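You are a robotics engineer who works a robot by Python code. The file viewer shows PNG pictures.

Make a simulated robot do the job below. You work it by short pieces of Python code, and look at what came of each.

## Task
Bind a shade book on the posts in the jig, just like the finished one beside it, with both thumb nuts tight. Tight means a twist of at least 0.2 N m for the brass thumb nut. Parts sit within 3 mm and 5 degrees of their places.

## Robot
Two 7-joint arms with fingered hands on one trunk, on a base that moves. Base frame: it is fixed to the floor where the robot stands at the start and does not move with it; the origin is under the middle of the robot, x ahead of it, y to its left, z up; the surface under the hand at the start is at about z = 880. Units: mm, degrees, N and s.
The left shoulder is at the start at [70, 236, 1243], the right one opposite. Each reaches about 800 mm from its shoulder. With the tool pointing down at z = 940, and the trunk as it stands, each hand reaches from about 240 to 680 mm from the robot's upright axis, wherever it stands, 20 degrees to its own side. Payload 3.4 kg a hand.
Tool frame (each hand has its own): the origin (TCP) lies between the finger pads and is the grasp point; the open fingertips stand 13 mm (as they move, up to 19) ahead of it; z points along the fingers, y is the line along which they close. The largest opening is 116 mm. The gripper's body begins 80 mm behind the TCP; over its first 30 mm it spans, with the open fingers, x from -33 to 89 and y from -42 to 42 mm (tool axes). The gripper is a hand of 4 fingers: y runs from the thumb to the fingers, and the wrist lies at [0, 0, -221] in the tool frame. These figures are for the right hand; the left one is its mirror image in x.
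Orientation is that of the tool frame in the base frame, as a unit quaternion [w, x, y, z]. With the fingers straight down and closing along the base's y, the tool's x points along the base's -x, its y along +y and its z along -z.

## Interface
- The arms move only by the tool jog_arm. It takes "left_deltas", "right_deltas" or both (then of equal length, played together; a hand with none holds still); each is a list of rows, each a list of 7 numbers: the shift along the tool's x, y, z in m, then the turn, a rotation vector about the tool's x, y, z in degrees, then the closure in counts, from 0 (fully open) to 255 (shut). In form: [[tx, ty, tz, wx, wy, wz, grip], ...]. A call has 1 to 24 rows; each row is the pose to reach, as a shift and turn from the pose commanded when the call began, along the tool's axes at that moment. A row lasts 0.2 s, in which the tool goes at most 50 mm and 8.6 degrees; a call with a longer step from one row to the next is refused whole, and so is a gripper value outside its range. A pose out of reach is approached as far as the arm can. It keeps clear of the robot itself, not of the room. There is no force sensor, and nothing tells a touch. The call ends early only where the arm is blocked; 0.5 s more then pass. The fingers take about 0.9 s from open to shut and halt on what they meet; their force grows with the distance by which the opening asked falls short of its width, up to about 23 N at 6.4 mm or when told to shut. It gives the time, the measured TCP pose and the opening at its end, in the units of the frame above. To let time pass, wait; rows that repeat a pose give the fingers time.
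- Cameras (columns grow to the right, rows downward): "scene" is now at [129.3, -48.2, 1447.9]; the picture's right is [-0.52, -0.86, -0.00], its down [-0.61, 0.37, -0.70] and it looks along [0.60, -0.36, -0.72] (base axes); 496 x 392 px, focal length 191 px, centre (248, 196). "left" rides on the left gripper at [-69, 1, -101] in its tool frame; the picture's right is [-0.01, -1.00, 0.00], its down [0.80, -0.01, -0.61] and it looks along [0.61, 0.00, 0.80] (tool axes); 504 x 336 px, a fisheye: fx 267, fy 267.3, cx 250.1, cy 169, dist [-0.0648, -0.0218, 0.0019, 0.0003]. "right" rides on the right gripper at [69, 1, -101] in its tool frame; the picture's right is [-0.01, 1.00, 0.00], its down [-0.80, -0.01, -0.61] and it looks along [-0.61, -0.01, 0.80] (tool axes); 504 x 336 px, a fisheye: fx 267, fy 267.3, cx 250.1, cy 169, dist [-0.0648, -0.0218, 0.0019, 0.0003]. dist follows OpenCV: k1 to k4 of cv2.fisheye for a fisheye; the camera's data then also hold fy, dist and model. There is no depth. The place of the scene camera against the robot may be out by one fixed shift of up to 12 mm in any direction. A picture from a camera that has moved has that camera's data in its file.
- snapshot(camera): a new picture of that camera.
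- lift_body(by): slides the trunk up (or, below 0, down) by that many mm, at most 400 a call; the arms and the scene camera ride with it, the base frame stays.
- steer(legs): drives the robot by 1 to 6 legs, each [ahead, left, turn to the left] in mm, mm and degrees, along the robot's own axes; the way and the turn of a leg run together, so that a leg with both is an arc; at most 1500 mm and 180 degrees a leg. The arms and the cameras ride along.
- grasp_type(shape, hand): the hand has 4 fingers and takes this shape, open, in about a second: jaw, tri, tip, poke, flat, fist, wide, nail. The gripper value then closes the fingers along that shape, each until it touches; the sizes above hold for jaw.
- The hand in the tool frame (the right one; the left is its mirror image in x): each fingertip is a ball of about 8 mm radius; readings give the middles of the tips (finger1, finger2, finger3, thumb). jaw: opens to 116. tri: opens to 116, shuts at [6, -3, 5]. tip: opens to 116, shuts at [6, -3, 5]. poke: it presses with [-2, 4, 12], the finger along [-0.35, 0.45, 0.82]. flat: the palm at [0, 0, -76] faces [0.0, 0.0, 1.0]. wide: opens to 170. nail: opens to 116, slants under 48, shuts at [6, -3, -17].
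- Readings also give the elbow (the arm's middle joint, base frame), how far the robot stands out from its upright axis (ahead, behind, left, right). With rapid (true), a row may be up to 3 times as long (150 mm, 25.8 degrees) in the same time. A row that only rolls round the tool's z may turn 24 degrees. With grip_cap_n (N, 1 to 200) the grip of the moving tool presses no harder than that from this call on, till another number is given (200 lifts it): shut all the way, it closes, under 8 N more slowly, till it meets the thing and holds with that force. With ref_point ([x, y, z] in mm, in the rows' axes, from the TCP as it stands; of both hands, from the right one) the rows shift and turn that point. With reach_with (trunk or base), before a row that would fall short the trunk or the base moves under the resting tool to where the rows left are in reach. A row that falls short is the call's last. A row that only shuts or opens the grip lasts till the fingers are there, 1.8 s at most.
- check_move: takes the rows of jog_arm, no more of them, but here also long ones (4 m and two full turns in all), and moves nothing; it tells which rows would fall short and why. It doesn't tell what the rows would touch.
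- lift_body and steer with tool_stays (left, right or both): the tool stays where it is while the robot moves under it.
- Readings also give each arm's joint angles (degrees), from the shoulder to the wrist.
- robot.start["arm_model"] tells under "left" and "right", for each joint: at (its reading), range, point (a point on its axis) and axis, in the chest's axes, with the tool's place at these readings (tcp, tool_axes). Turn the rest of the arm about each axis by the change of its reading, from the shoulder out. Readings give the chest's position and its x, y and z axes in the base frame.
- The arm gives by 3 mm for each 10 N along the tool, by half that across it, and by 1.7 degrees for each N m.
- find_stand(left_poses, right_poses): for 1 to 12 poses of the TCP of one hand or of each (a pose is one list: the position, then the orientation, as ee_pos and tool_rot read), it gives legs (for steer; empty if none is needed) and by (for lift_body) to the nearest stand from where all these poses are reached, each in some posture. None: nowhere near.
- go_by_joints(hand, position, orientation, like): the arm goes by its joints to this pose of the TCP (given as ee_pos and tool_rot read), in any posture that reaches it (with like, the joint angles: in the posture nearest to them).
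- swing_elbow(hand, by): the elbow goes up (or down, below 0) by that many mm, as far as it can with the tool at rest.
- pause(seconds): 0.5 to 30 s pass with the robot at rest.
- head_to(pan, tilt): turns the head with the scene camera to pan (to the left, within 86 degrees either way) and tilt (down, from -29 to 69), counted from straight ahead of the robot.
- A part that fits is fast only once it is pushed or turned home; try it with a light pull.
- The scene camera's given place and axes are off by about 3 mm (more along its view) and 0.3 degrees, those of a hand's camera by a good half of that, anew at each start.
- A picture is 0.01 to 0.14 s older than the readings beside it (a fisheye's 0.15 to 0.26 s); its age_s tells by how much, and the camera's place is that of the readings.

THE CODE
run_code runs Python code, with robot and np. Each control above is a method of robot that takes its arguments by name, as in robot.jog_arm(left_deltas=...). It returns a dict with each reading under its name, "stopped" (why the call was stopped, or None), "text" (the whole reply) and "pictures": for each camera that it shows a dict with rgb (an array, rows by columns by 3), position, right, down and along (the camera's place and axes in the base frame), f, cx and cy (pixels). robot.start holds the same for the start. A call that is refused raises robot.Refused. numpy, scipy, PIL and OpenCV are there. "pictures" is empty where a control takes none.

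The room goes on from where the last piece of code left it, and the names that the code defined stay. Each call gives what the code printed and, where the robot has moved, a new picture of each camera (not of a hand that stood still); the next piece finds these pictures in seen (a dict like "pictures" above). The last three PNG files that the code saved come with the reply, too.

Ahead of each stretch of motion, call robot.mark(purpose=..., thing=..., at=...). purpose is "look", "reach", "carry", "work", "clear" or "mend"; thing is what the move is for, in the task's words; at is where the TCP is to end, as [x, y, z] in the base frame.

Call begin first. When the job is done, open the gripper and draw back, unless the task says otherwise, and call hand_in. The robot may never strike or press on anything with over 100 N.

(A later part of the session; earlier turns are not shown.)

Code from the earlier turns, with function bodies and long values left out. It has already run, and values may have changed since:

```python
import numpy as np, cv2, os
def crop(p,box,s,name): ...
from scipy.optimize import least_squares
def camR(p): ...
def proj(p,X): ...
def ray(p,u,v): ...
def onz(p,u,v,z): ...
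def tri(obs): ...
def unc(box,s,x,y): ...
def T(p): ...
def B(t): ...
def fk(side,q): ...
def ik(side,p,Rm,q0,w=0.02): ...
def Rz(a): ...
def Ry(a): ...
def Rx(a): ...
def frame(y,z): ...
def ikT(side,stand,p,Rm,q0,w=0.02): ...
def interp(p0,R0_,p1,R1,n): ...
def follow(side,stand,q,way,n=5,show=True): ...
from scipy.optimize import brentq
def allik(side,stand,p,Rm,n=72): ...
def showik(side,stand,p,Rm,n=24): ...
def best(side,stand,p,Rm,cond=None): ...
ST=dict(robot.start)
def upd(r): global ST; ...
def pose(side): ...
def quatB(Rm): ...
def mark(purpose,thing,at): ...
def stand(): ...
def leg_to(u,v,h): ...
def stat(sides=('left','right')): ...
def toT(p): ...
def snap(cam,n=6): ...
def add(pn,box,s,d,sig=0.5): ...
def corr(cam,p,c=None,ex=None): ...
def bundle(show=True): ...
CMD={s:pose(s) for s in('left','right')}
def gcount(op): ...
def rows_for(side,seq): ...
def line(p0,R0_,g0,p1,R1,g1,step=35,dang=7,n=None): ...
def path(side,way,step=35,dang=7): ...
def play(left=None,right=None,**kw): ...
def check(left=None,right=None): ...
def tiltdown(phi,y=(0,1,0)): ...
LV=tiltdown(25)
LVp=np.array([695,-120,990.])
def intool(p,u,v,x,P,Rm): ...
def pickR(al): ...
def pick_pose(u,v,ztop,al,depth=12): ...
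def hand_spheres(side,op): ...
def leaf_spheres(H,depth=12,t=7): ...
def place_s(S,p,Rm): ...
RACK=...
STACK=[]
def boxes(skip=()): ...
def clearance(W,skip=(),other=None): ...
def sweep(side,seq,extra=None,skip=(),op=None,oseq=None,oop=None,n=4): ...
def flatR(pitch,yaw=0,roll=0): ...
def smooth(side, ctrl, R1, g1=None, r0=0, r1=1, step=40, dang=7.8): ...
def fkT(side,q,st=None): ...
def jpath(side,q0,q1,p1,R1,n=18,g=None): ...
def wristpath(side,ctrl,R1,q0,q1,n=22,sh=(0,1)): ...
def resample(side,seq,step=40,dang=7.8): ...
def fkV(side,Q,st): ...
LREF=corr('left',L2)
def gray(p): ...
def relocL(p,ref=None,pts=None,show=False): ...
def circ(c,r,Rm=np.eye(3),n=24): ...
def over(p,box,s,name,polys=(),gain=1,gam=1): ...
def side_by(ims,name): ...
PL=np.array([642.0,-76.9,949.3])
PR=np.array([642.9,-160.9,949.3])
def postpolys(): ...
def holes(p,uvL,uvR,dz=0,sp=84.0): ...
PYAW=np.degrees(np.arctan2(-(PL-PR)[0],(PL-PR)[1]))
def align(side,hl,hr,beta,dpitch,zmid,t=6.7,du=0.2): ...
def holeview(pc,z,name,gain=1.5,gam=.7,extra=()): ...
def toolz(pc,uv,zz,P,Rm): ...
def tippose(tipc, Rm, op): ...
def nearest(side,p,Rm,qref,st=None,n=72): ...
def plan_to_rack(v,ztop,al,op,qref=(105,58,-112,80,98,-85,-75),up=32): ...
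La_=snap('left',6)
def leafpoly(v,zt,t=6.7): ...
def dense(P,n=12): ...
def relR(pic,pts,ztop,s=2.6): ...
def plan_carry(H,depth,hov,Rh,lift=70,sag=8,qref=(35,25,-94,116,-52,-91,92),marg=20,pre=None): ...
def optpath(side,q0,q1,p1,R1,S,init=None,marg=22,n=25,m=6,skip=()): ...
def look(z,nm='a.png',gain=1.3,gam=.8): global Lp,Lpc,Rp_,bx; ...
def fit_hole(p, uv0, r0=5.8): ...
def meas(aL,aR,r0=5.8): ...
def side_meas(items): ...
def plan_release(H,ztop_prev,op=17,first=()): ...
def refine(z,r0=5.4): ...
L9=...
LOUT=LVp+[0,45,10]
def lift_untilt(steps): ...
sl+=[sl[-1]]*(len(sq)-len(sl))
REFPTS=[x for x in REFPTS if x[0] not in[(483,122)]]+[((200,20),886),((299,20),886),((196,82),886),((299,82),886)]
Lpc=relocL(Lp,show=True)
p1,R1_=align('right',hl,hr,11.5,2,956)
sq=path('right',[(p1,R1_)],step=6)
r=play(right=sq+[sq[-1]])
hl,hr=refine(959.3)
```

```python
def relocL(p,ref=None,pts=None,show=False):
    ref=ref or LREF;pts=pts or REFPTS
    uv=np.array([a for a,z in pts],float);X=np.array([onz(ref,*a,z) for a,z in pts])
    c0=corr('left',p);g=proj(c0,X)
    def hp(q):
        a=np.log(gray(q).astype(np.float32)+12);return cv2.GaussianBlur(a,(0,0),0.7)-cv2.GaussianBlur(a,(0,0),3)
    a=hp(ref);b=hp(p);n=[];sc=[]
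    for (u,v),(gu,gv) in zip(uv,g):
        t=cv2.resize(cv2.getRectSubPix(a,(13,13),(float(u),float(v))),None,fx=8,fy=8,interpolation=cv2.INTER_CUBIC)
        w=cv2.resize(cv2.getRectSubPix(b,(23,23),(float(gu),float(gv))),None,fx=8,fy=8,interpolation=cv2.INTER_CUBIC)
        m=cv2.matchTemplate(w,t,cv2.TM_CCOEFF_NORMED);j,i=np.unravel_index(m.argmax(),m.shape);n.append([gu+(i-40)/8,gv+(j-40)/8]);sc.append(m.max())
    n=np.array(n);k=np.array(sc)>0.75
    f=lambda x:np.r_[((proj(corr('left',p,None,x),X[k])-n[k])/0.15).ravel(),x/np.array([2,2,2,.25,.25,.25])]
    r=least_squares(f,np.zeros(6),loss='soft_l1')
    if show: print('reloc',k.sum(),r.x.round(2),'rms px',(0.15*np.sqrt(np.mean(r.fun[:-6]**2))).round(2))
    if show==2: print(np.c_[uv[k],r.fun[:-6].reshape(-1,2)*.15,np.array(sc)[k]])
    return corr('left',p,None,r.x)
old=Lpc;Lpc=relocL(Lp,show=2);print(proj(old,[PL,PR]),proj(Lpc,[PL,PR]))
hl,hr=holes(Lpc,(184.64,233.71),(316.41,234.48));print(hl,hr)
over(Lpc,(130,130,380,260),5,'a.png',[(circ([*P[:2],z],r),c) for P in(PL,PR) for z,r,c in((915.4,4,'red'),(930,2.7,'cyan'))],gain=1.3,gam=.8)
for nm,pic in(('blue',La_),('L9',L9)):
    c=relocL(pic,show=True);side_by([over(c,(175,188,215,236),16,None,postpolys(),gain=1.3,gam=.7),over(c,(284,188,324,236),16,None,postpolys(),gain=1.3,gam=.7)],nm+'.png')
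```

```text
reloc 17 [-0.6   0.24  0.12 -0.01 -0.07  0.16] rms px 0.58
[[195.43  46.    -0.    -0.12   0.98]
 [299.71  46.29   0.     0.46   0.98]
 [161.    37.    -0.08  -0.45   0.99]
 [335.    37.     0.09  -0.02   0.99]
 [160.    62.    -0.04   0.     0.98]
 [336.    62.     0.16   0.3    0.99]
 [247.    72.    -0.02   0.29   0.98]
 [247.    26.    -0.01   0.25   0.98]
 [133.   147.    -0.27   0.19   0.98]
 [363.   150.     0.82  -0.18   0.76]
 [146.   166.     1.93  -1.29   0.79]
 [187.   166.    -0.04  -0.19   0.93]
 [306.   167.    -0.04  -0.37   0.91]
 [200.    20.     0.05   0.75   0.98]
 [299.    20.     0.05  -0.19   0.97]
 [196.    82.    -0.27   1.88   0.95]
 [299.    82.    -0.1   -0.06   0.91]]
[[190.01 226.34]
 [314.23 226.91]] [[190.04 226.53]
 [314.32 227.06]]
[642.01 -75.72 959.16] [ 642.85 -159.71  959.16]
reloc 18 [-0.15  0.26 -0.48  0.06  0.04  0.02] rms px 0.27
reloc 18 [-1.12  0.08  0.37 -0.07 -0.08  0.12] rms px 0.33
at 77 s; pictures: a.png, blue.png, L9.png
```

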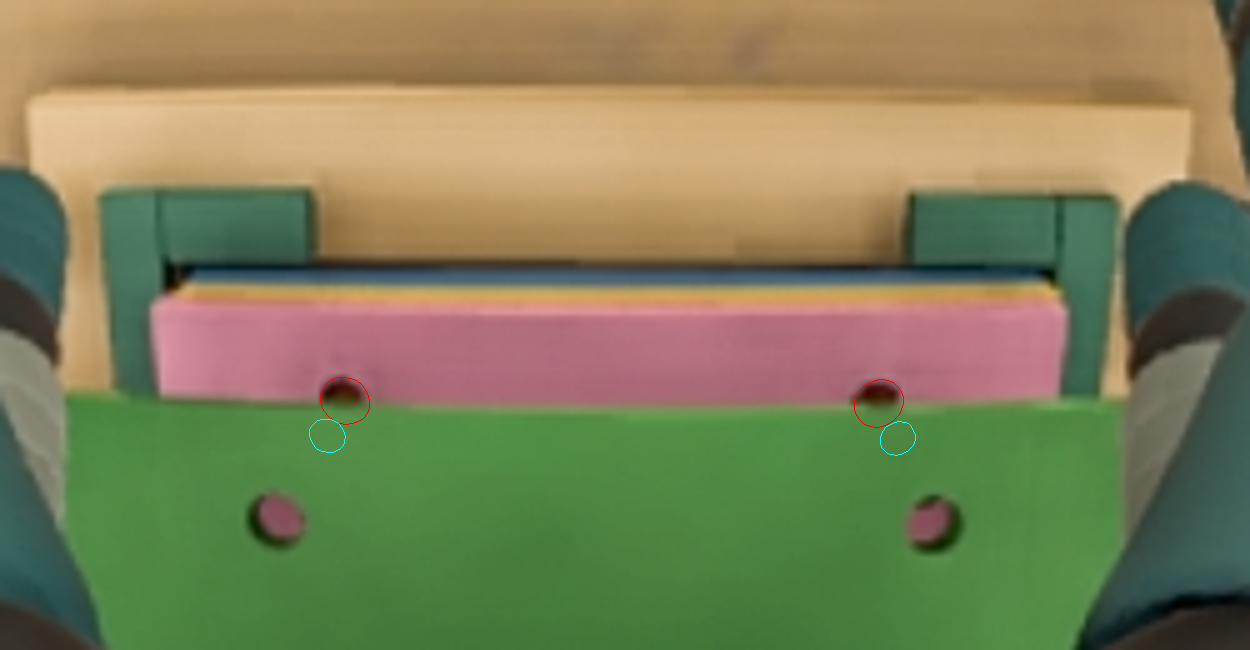

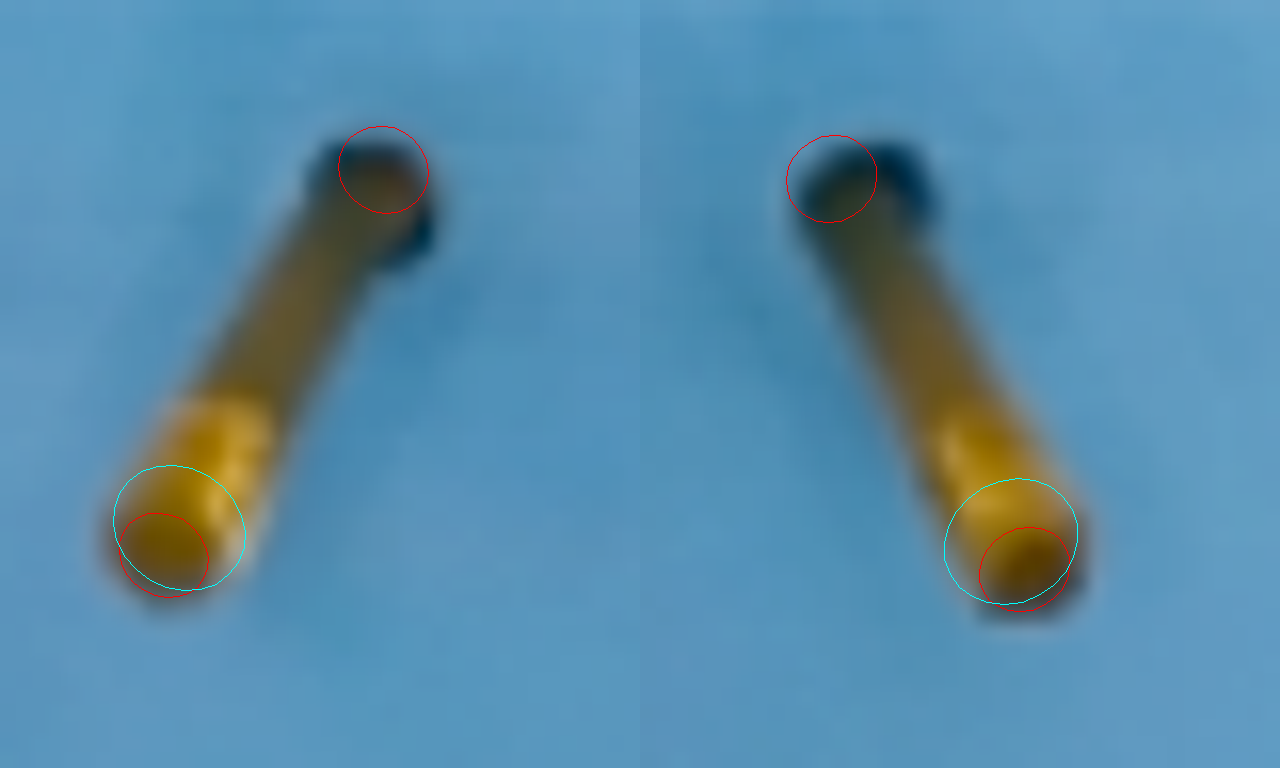

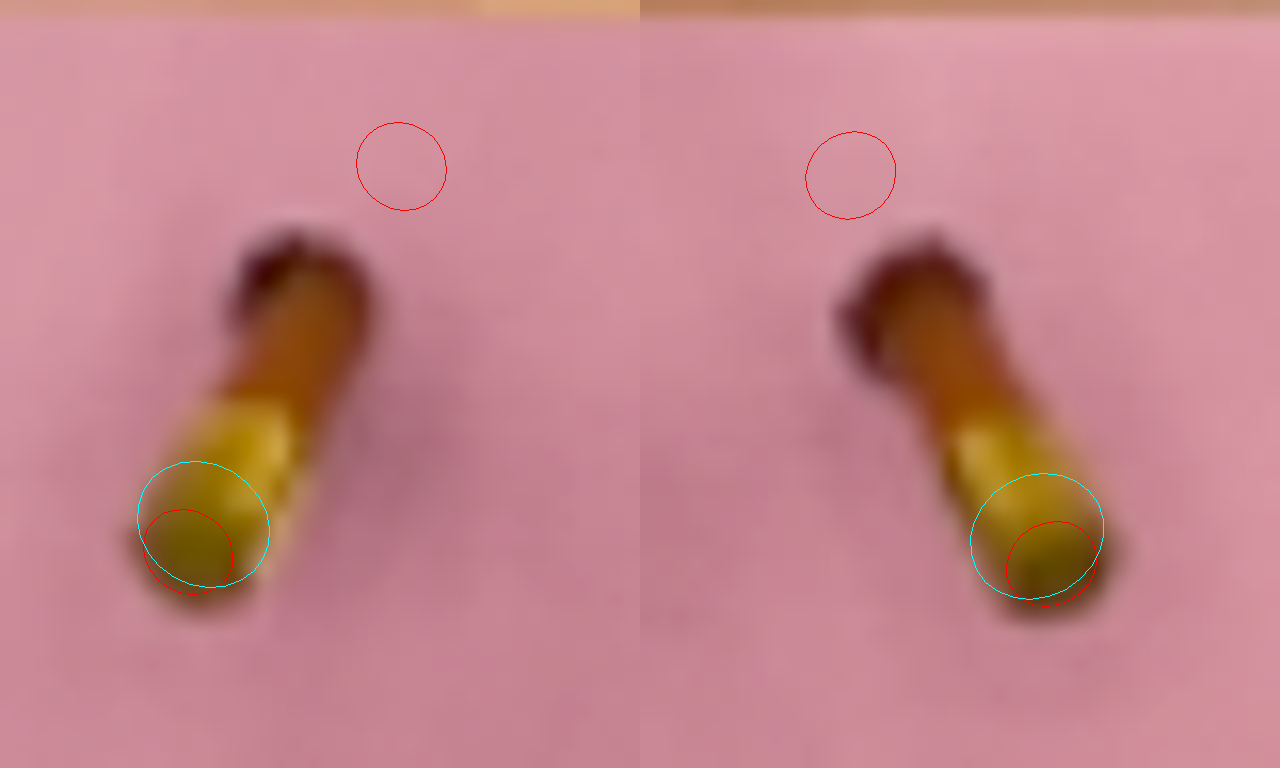

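```python
REFPTS=[x for x in REFPTS if x[0] not in[(363,150),(146,166),(196,82),(348,167)]]
p1,R1_=align('right',hl,hr,13.5,0,953.5,du=0.5)
sq=path('right',[(p1,R1_)],step=6);r=play(right=sq+[sq[-1]])
hl,hr=refine(956.8)
```

```text
hole mid [ 641.65 -117.72  955.9 ] off [-1.3   1.18  2.4 ] yaw err -0.04
right err [-1.   0.1  0.7] [ 0.02 -0.16  0.07] open 5.4
reloc 14 [-0.72 -0.06  0.32  0.08 -0.08  0.13] rms px 0.24
[(169, 214, 205, 250), (299, 214, 335, 250)]
(array([186.91, 231.03]), (10.5, 11.8)) (array([317.02, 230.76]), (10.5, 11.5))
[642.56 -76.75 956.4 ] [ 644.09 -160.74  956.4 ]
at 77 s; pictures: scene, a.png, b.png
```

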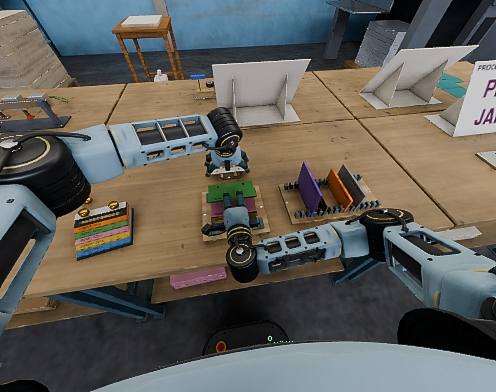

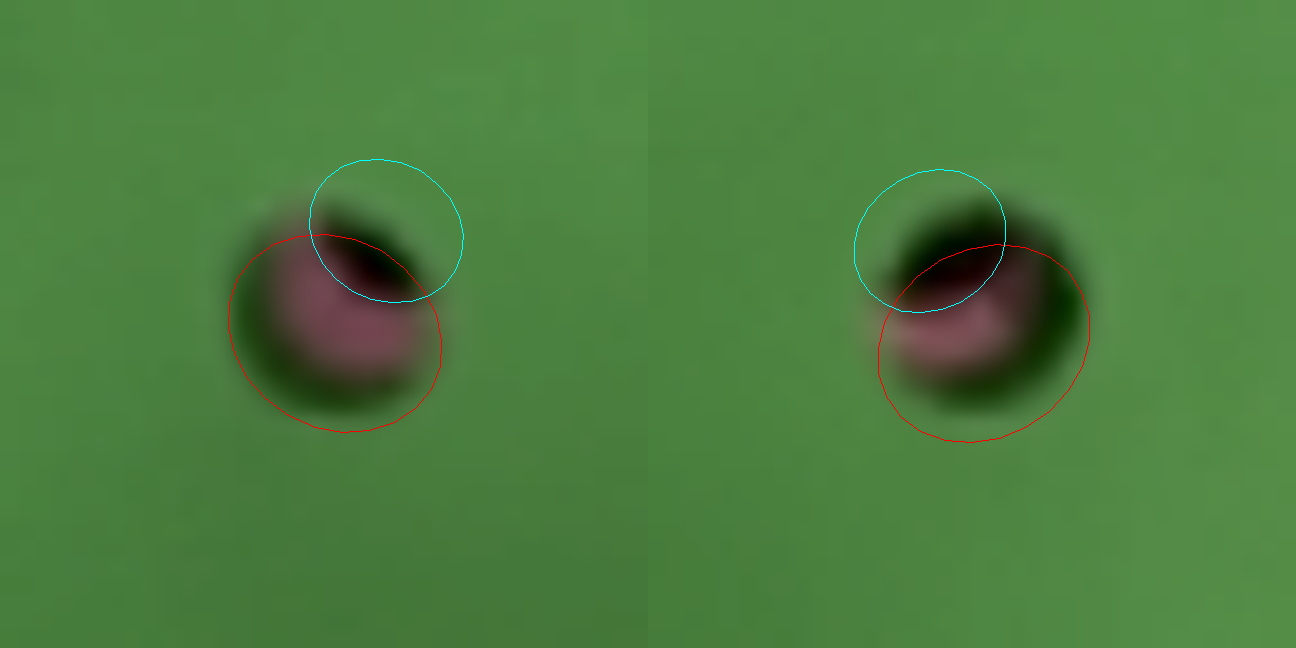

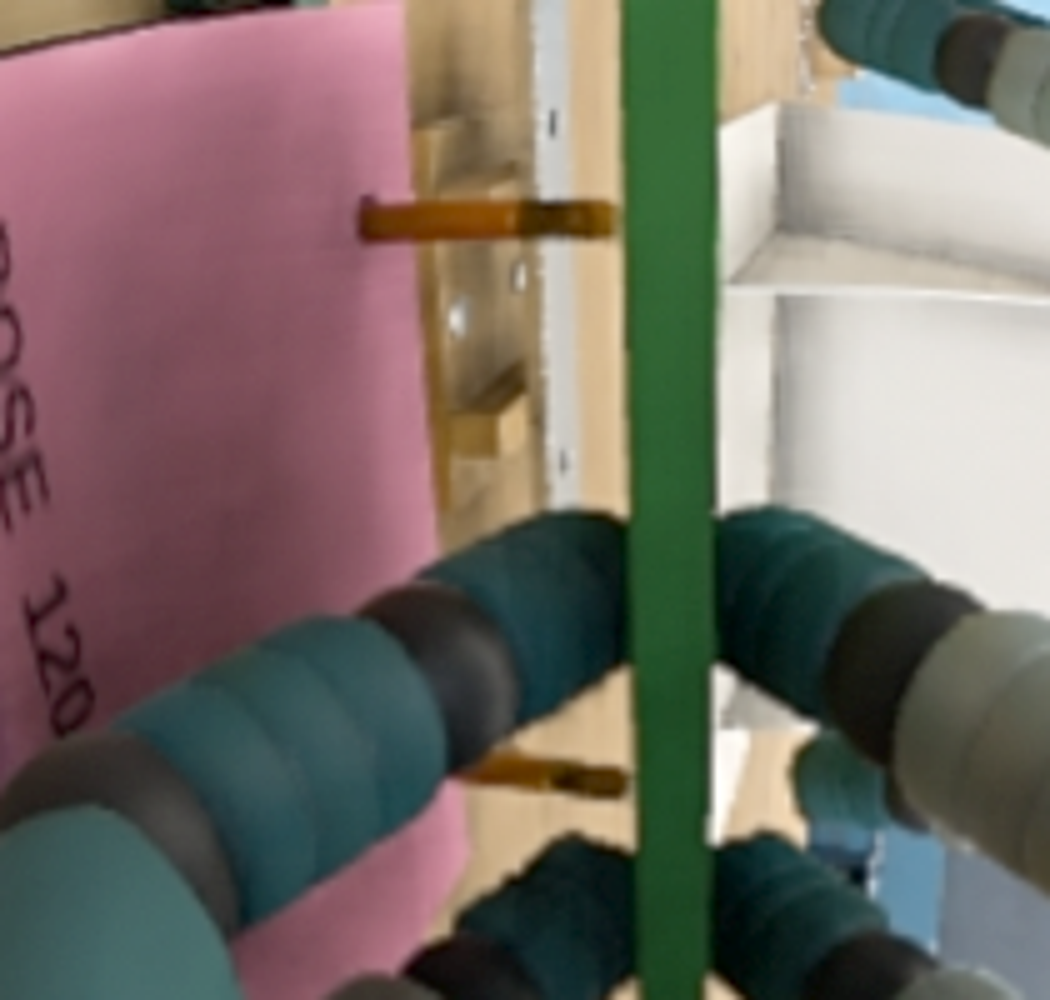

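```python
p0,R0c=CMD['right'];print(p0)
sq=path('right',[(p0+[0.4,0,-3],None,None,3),(p0+[0.3,0,-13.5],None,None,2.7)]);sweep('right',sq,op=5)
r=play(right=sq);stat(['right']);look(943)
```

```text
[ 584.02 -122.27  965.75]
clear: [('st1', (1.2, 5)), ('st2', (2.7, 5)), ('st0', (7.9, 5)), ('cover', (14.4, 5))]
right err [-1.3  2.7 -0.7] [ 0.11 -0.31  0.1 ] open 5.5
t 78.9 stand [  94.2 -103.    -0.6 1241.5]
right [ 583.  -119.6  951.6] x [-0.02  1.    0.  ] z [ 0.97  0.02 -0.22] open 5.5 q [48.2, 23.1, -98.3, 109.4, -32.3, -89.4, 98.3] elbow [ 355. -421. 1064.]
reloc 14 [-0.71  0.16  0.31  0.01 -0.06  0.08] rms px 0.24
[(173, 205, 209, 241), (294, 205, 330, 241)]
at 79 s; pictures: scene, right, a.png, b.png
```

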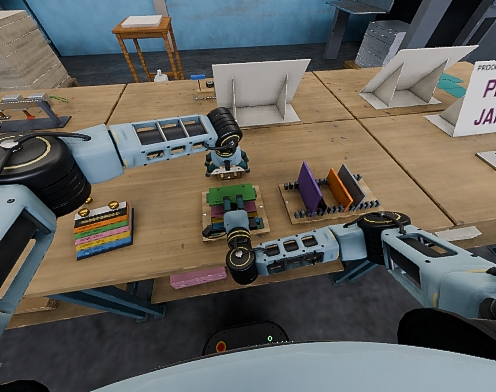

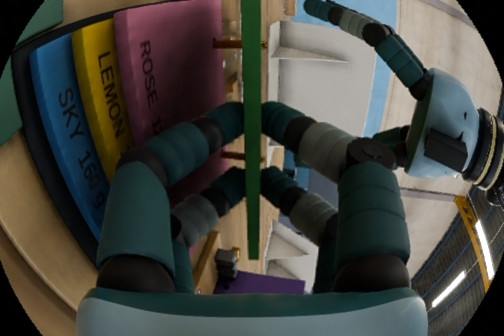

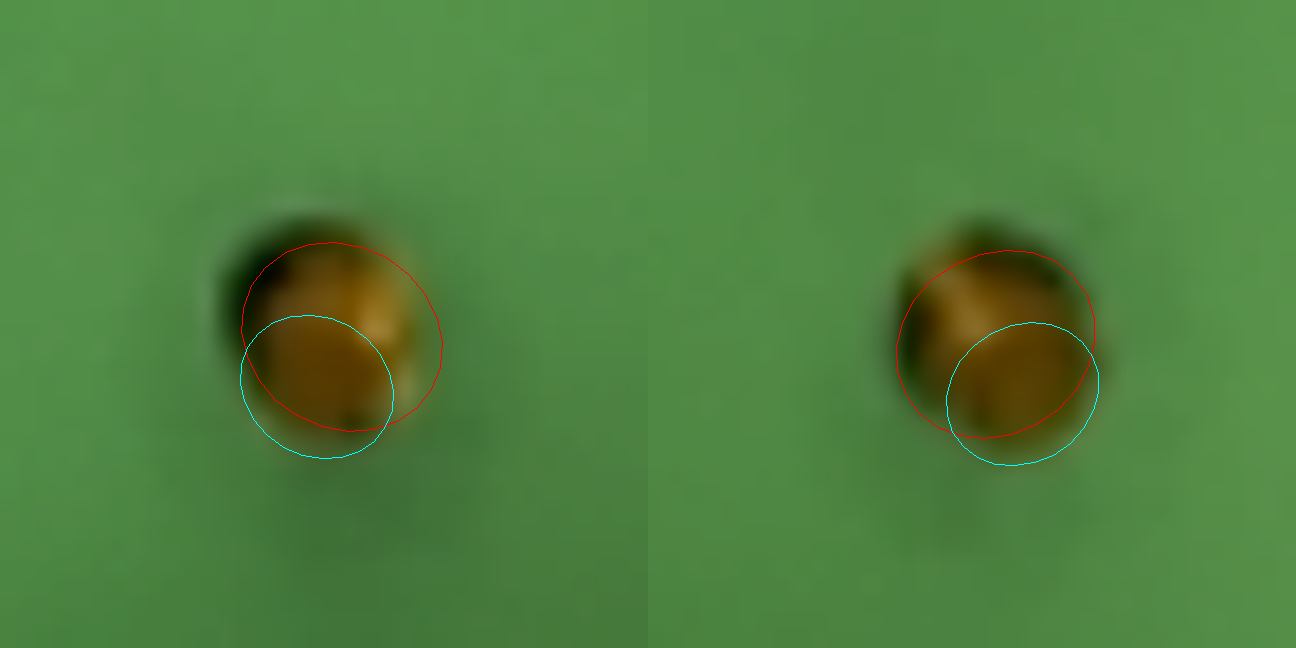

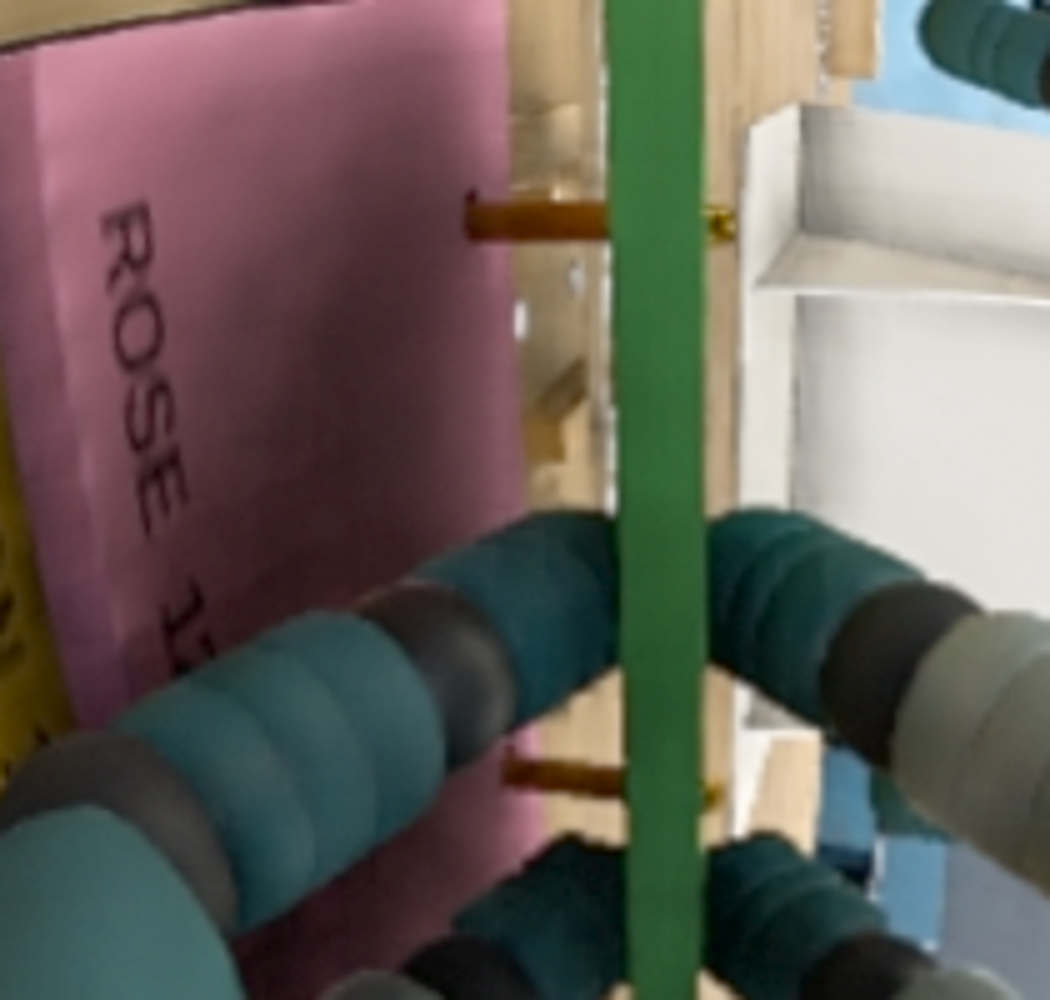

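```python
def plan_release2(H,ztop_prev,op=17,rise=3,dp=3,pend=38):
    p0,R0c=CMD['right'];yw=np.degrees(np.arctan2(R0c[1,2],R0c[0,2]));g=gcount(op);pit0=np.degrees(-np.arcsin(R0c[2,2]))+dp
    pl,Rl=p0+[0,0,rise],flatR(pit0,yw);sq=[(pl,Rl,g),(pl,Rl,g)];ue=658-H;vv=pl[1]
    t0=pl+Rl@np.array([0,-(op/2+8),5.]);Rb=flatR(pend,yw);tb=np.array([min(t0[0],ue+8),vv,ztop_prev+12])
    for s in np.linspace(0,1,5)[1:]:
        Rm=flatR(pit0+(pend-pit0)*s,yw);sq.append((tippose(t0+(tb-t0)*s,Rm,op),Rm,g))
    n=len(sq);sq+=line(sq[-1][0],Rb,g,tippose((ue-16,vv,ztop_prev+10.5),Rb,op),Rb,g,n=4)
    k=CMD['right'];CMD['right']=sq[0][:2];sweep('right',sq,op=op);CMD['right']=k;return sq,n
sq,n=plan_release2(84.5,915.4);r=check(right=sq)
if 'every row is in reach' in r['text']:
    r=play(right=sq);STACK.append((84.5,6.7,922.1))
    R9=snap('right',4);over(R9,(0,0,504,336),2.4,'b.png',gain=1.3,gam=.7)
    L9=snap('left',4);over(L9,(110,130,390,300),4,'a.png',gain=1.3,gam=.8)
    RACK['orange']=(-482.5,961);RACK['gray']=(-520,975)
    sq,pp,Rp=plan_to_rack(-482.5,961,17,20,qref=(70,55,-65,90,75,-100,-65),up=36);r=check(right=sq[:24])
```

```text
clear: [('st2', (2.5, 9)), ('st1', (4.0, 1)), ('st0', (10.2, 0)), ('cover', (16.7, 0))]
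every row is in reach
right fingertips at the last pose, as now bent (base frame): [[494.0, -304.0, 947.0], [482.0, -340.0, 947.0], [473.0, -337.0, 934.0], [485.0, -301.0, 934.0]]
right err [-1.7  1.9  0.7] [ 0.19  0.23 -0.07] open 17.7
[ 50.   24.2 -87.  117.1  -0.8 -91.8  86.6] [  68.48   56.14  -68.62   90.86   63.48 -102.05  -60.44]
[  73.   57.  -75.   91.   67. -100.  -59.]
[ 567. -148.  963.] [ 0.73  0.02 -0.68] [ 52.  30. -81. 122.  10. -92.  75.]
[ 577. -204.  987.] [ 0.6 -0.  -0.8] [ 55.  39. -72. 124.  29. -92.  50.]
[ 585. -261. 1012.] [ 0.46 -0.04 -0.89] [ 59.  46. -64. 121.  47. -94.  26.]
[ 591. -325. 1041.] [ 0.32 -0.09 -0.94] [ 65.  51. -60. 115.  61. -99.   0.]
[ 595. -393. 1049.] [ 0.18 -0.15 -0.97] [  69.   55.  -60.  106.   68. -103.  -26.]
[ 596. -454. 1013.] [ 0.05 -0.24 -0.97] [  69.   57.  -65.   96.   66. -103.  -49.]
14
clear: [('st2', (8.0, 0)), ('st3', (9.6, 0)), ('gray', (14.7, 13)), ('st1', (14.7, 0))]
every row is in reach
right fingertips at the last pose, as now bent (base frame): [[367.0, -646.0, 981.0], [403.0, -659.0, 981.0], [392.0, -687.0, 990.0], [357.0, -674.0, 990.0]]
at 81 s; pictures: scene, right, b.png, a.png
```

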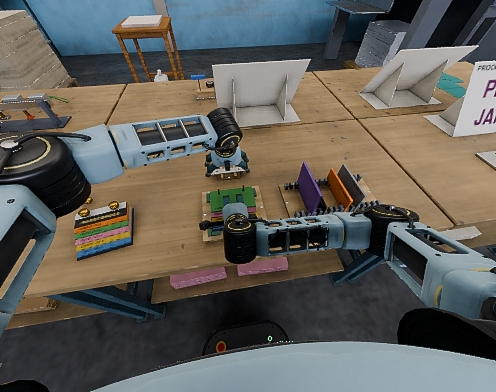

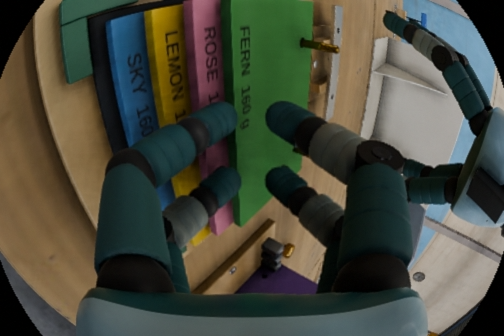

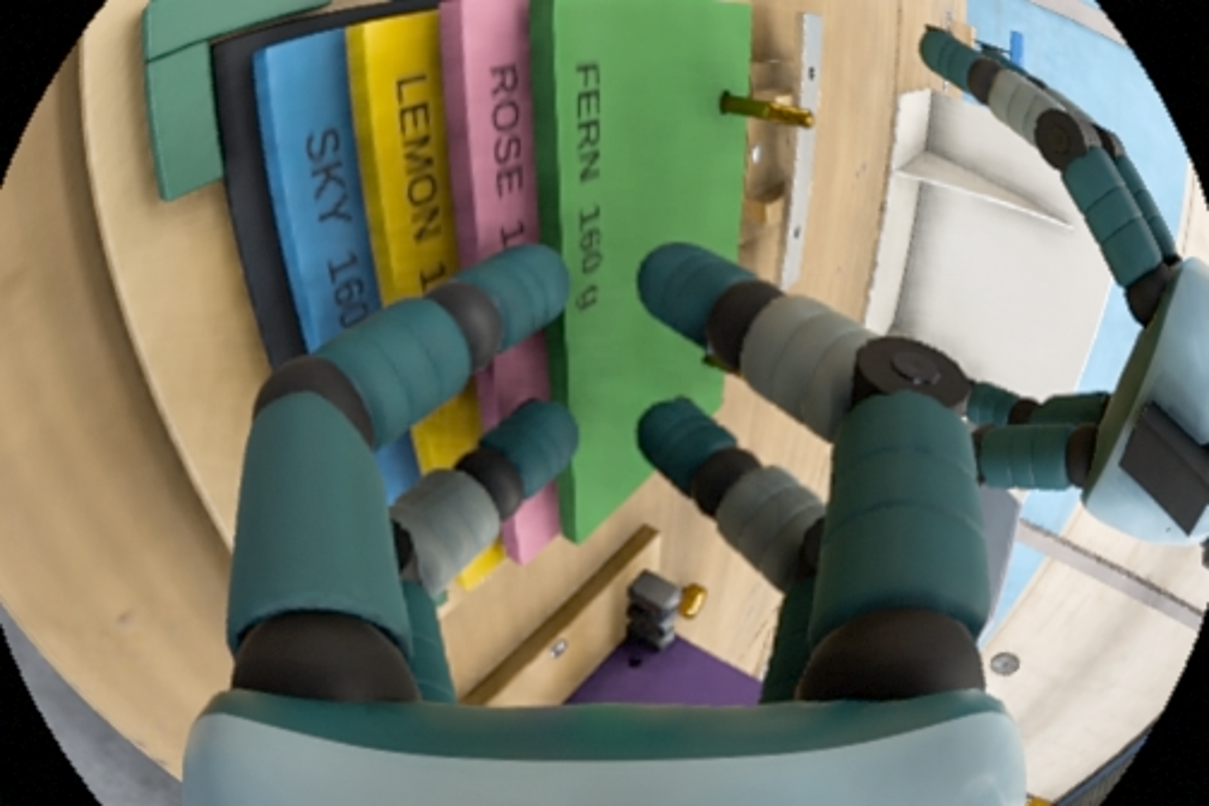

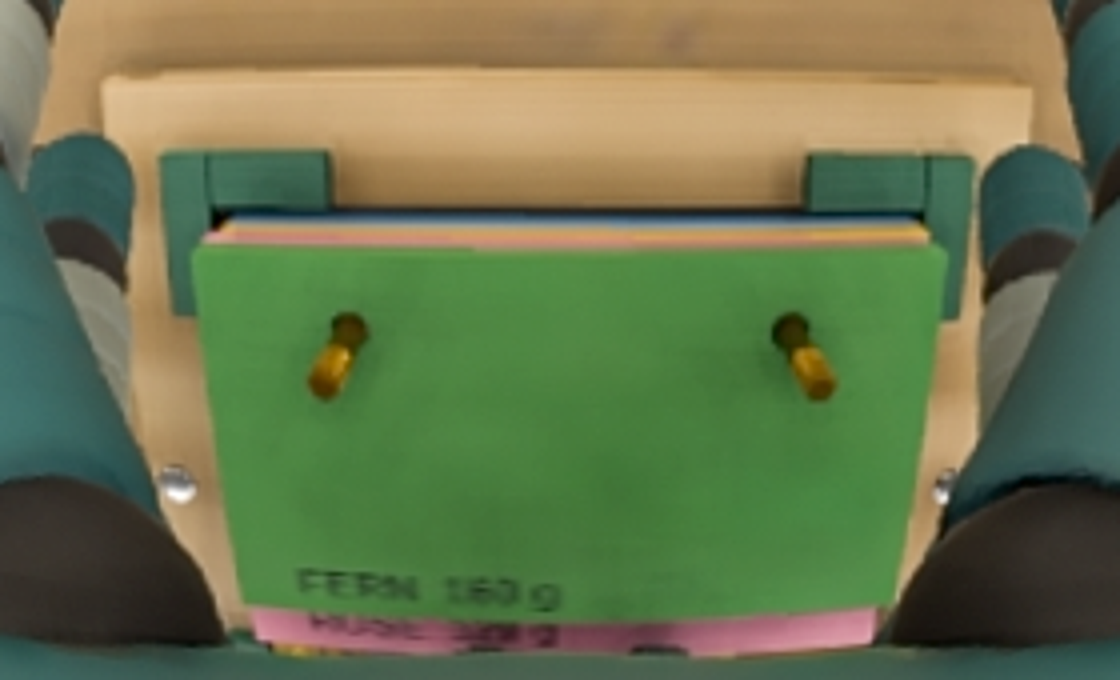

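```python
mark('reach','orange leaf',pp)
r=play(right=sq);stat(['right'])
Ra_=snap('right',4)
over(corr('right',Ra_),(0,0,504,336),2.6,'a.png',[(dense(leafpoly(*RACK[k])),'red') for k in RACK])
```

```text
right err [-2.6  0.2 -1.2] [ 0.04 -0.05 -0.03] open 19.8
t 84.9 stand [  94.2 -103.    -0.6 1242.3]
right [ 593.9 -480.9  988.6] x [-1.  0. -0.] z [ 0.   -0.29 -0.96] open 19.8 q [75.8, 59.2, -78.6, 94.5, 68.4, -99.1, -56.7] elbow [ 322. -561. 1208.]
at 85 s; pictures: scene, right, a.png
```

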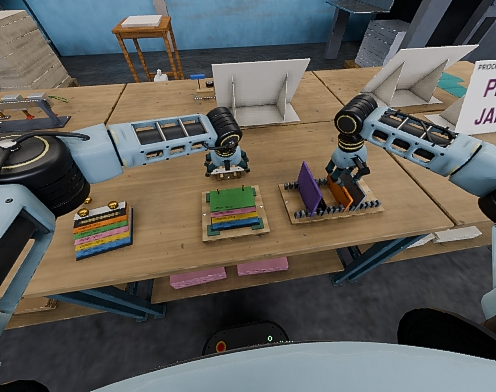

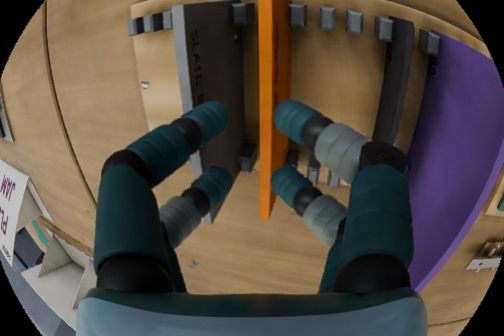

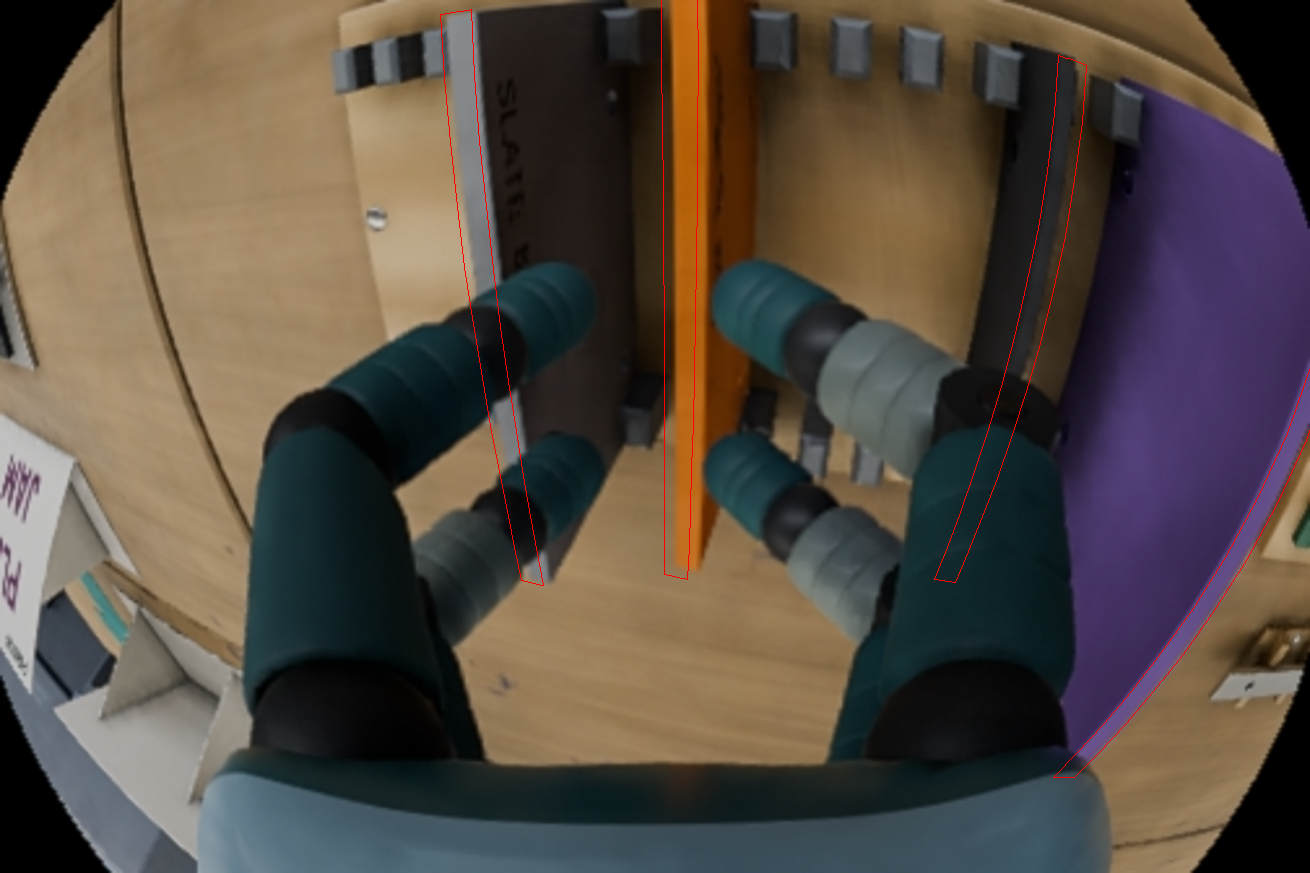

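```python
pc=corr('right',Ra_)
zg=brentq(lambda z:np.linalg.norm(onz(pc,*unc((0,0),2.6,462,13),z)-onz(pc,*unc((0,0),2.6,540,580),z))-146,930,1020);print('gray top',zg)
v,yw,X=relR(Ra_,[(689,5),(691,300),(687,568)],960)
relR(Ra_,[(462,13),(485,280),(540,580)],975.3)
pp,Rp=pick_pose(596.5,v-1.0,X[1,2],17,10);Rp=Rz(yw)@Rp;print(pp)
sq=path('right',[(pp+[0,0,20],Rp),(pp,Rp,None,7)],step=17);sq.append((pp,Rp,255))
sweep('right',sq[:-1],skip=('orange',))
r=play(right=sq);stat(['right']);print(ST['right_fingertips'])
Rb_=snap('right',4);crop(Rb_,(0,0,504,336),2.6,'a.png')
```

```text
gray top 973.0698545692813
[[528.0, -481.2, 961.2], [589.0, -480.5, 961.2], [668.7, -479.8, 961.1]] V -480.49 yaw 0.55
[[526.6, -518.5, 976.6], [581.7, -518.8, 976.5], [669.7, -517.2, 976.4]] V -518.17 yaw 0.57
[ 596.5  -480.02  955.97]
clear: [('gray', (3.3, 3)), ('title', (26.9, 3)), ('slots', (40.5, 3)), ('slots2', (40.7, 3))]
right err [-1.   0.8 -0.1] [ 0.47  0.22 -0.15] open 3.2
t 88.0 stand [  94.3 -103.    -0.6 1242.3]
right [ 595.5 -479.2  955.9] x [-1.   -0.01  0.  ] z [-0.   -0.28 -0.96] open 3.2 q [72.5, 58.0, -79.7, 92.4, 66.7, -95.0, -57.0] elbow [ 325. -557. 1198.]
[[18.8, 9.2, 4.1], [-19.7, 10.8, 3.5], [-18.7, -6.9, 3.8], [17.9, -6.8, 3.3]]
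at 88 s; pictures: scene, right, a.png
```

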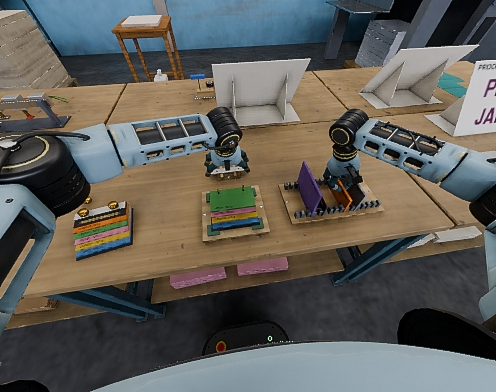

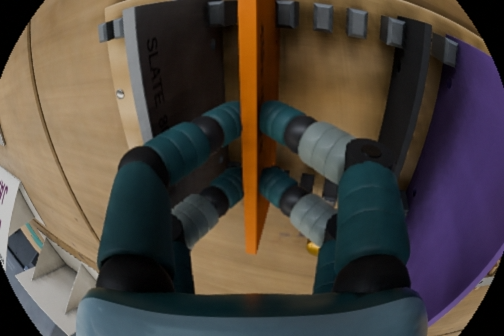

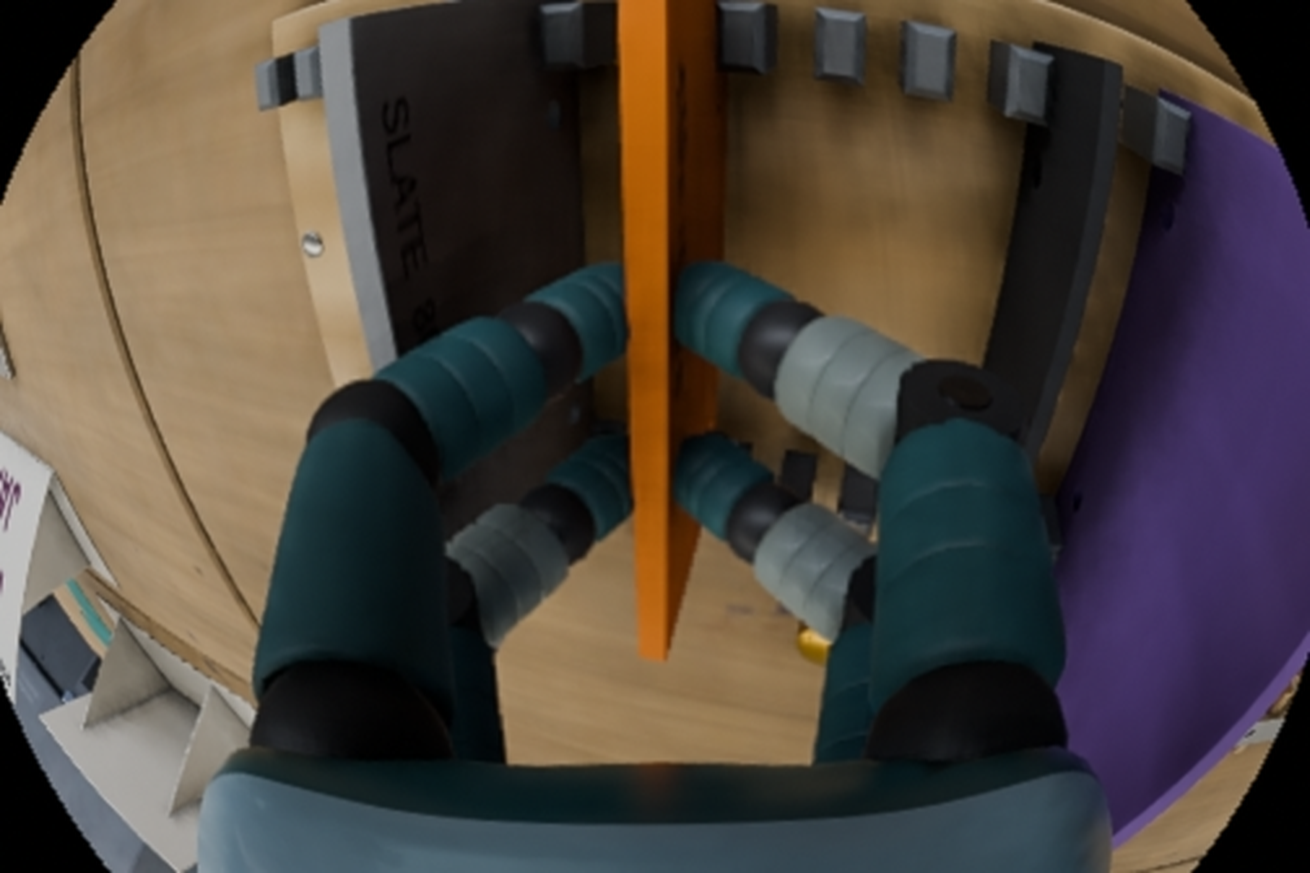

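```python
up=lift_untilt([(6,14,0),(13,10,0),(20,6,0),(30,3,0),(48,0,1),(72,0,5)])
RACK.pop('orange');RACK['gray']=(-519,975)
sweep('right',up,op=4)
hov=np.array([592.5,-119.8,981.]);Rh=flatR(13,PYAW)
sq=plan_carry(69,9,hov,Rh,pre=up);r=check(right=sq[:24])
mark('carry','orange leaf',(594,-120,958))
if 'every row is in reach' in r['text']:
    r=play(right=sq[:5]);stat(['right']);Rb_=snap('right',4);crop(Rb_,(0,0,504,336),2,'a.png')
```

```text
clear: [('gray', (7.0, 0)), ('title', (31.8, 0)), ('slots', (43.5, 0)), ('slots2', (43.6, 0))]
[ 78.  62. -73.  87.  84. -96. -68.] [ 45.  24. -90. 112. -32. -87.  91.]
[ 597. -454. 1055.] [ 0.05  0.04 -1.  ] [ 78.  63. -69.  91.  85. -97. -58.]
[ 597. -404. 1098.] [ 0.18  0.09 -0.98] [ 78.  63. -63. 101.  86. -96. -38.]
[ 598. -351. 1097.] [ 0.34  0.1  -0.94] [ 73.  62. -59. 112.  78. -90. -15.]
[ 598. -298. 1072.] [ 0.51  0.1  -0.86] [ 65.  59. -59. 123.  61. -83.   8.]
[ 593. -247. 1047.] [ 0.66  0.11 -0.74] [ 58.  54. -64. 130.  39. -80.  31.]
[ 587. -203. 1029.] [ 0.79  0.11 -0.6 ] [ 54.  47. -72. 132.  15. -81.  53.]
[ 583. -161. 1011.] [ 0.9   0.08 -0.43] [ 49.  37. -82. 128. -10. -84.  72.]
[ 592. -120.  981.] [ 0.97  0.01 -0.22] [ 45.  24. -90. 112. -32. -87.  91.]
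6 15
clear: [('pL', (14.9, 14)), ('pR', (15.1, 14)), ('purple', (16.0, 2)), ('other', (16.7, 14))]
every row is in reach
right fingertips at the last pose, as now bent (base frame): [[520.0, -312.0, 989.0], [507.0, -347.0, 990.0], [503.0, -346.0, 973.0], [517.0, -312.0, 973.0]]
right err [-1.  -0.5  0. ] [ 0.02 -0.11 -0.02] open 3.9
t 90.1 stand [  94.2 -103.    -0.6 1242.3]
right [ 595.5 -481.  1004.2] x [-1.   -0.01 -0.  ] z [ 0.  0. -1.] open 3.9 q [75.8, 64.1, -74.0, 89.5, 83.6, -92.9, -66.5] elbow [ 303. -575. 1216.]
at 90 s; pictures: scene, right, a.png
```

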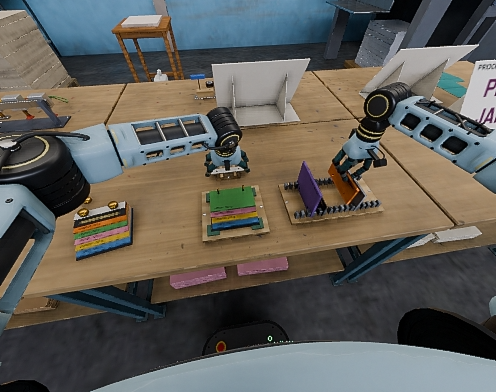

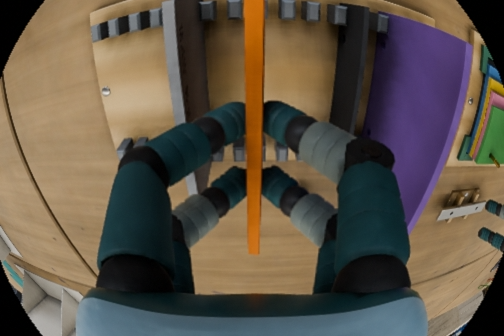

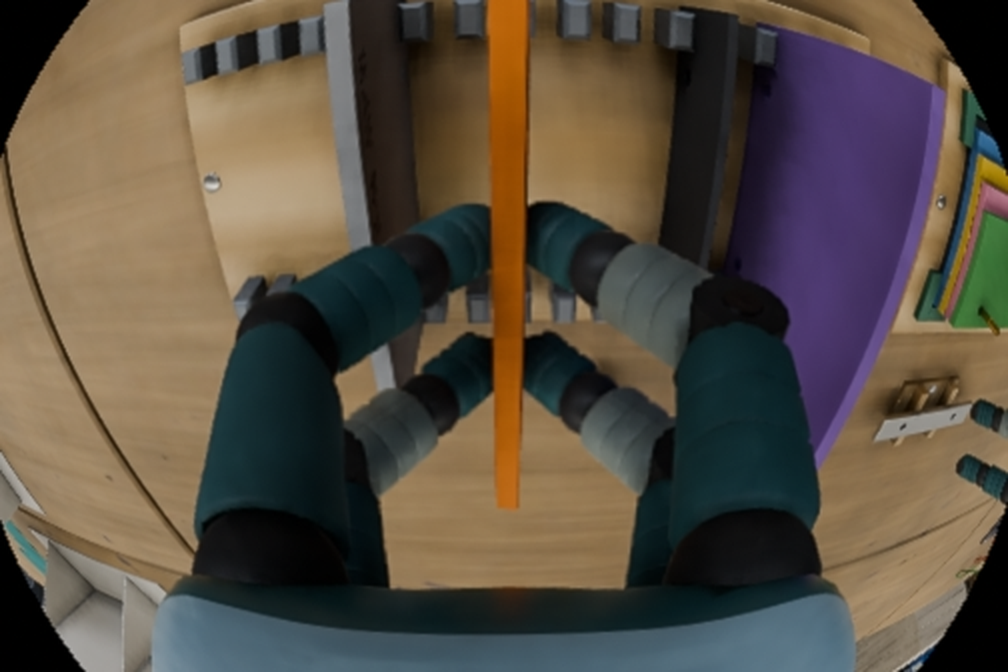

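```python
r=play(right=sq[5:]+[sq[-1]]);stat(['right']);look(973)
```

```text
right err [1.7 1.4 1.4] [-0.01 -0.05  0.27] open 3.8
t 94.8 stand [  94.2 -103.    -0.6 1243.6]
right [ 594.2 -118.4  982.4] x [-0.01  1.   -0.  ] z [ 0.97  0.01 -0.22] open 3.8 q [45.7, 23.6, -90.7, 112.3, -31.8, -88.0, 91.0] elbow [ 351. -424. 1061.]
reloc 14 [-0.59 -0.29  0.01  0.2   0.05  0.23] rms px 0.26
[(163, 225, 199, 261), (304, 226, 340, 262)]
at 95 s; pictures: scene, right, a.png, b.png
```

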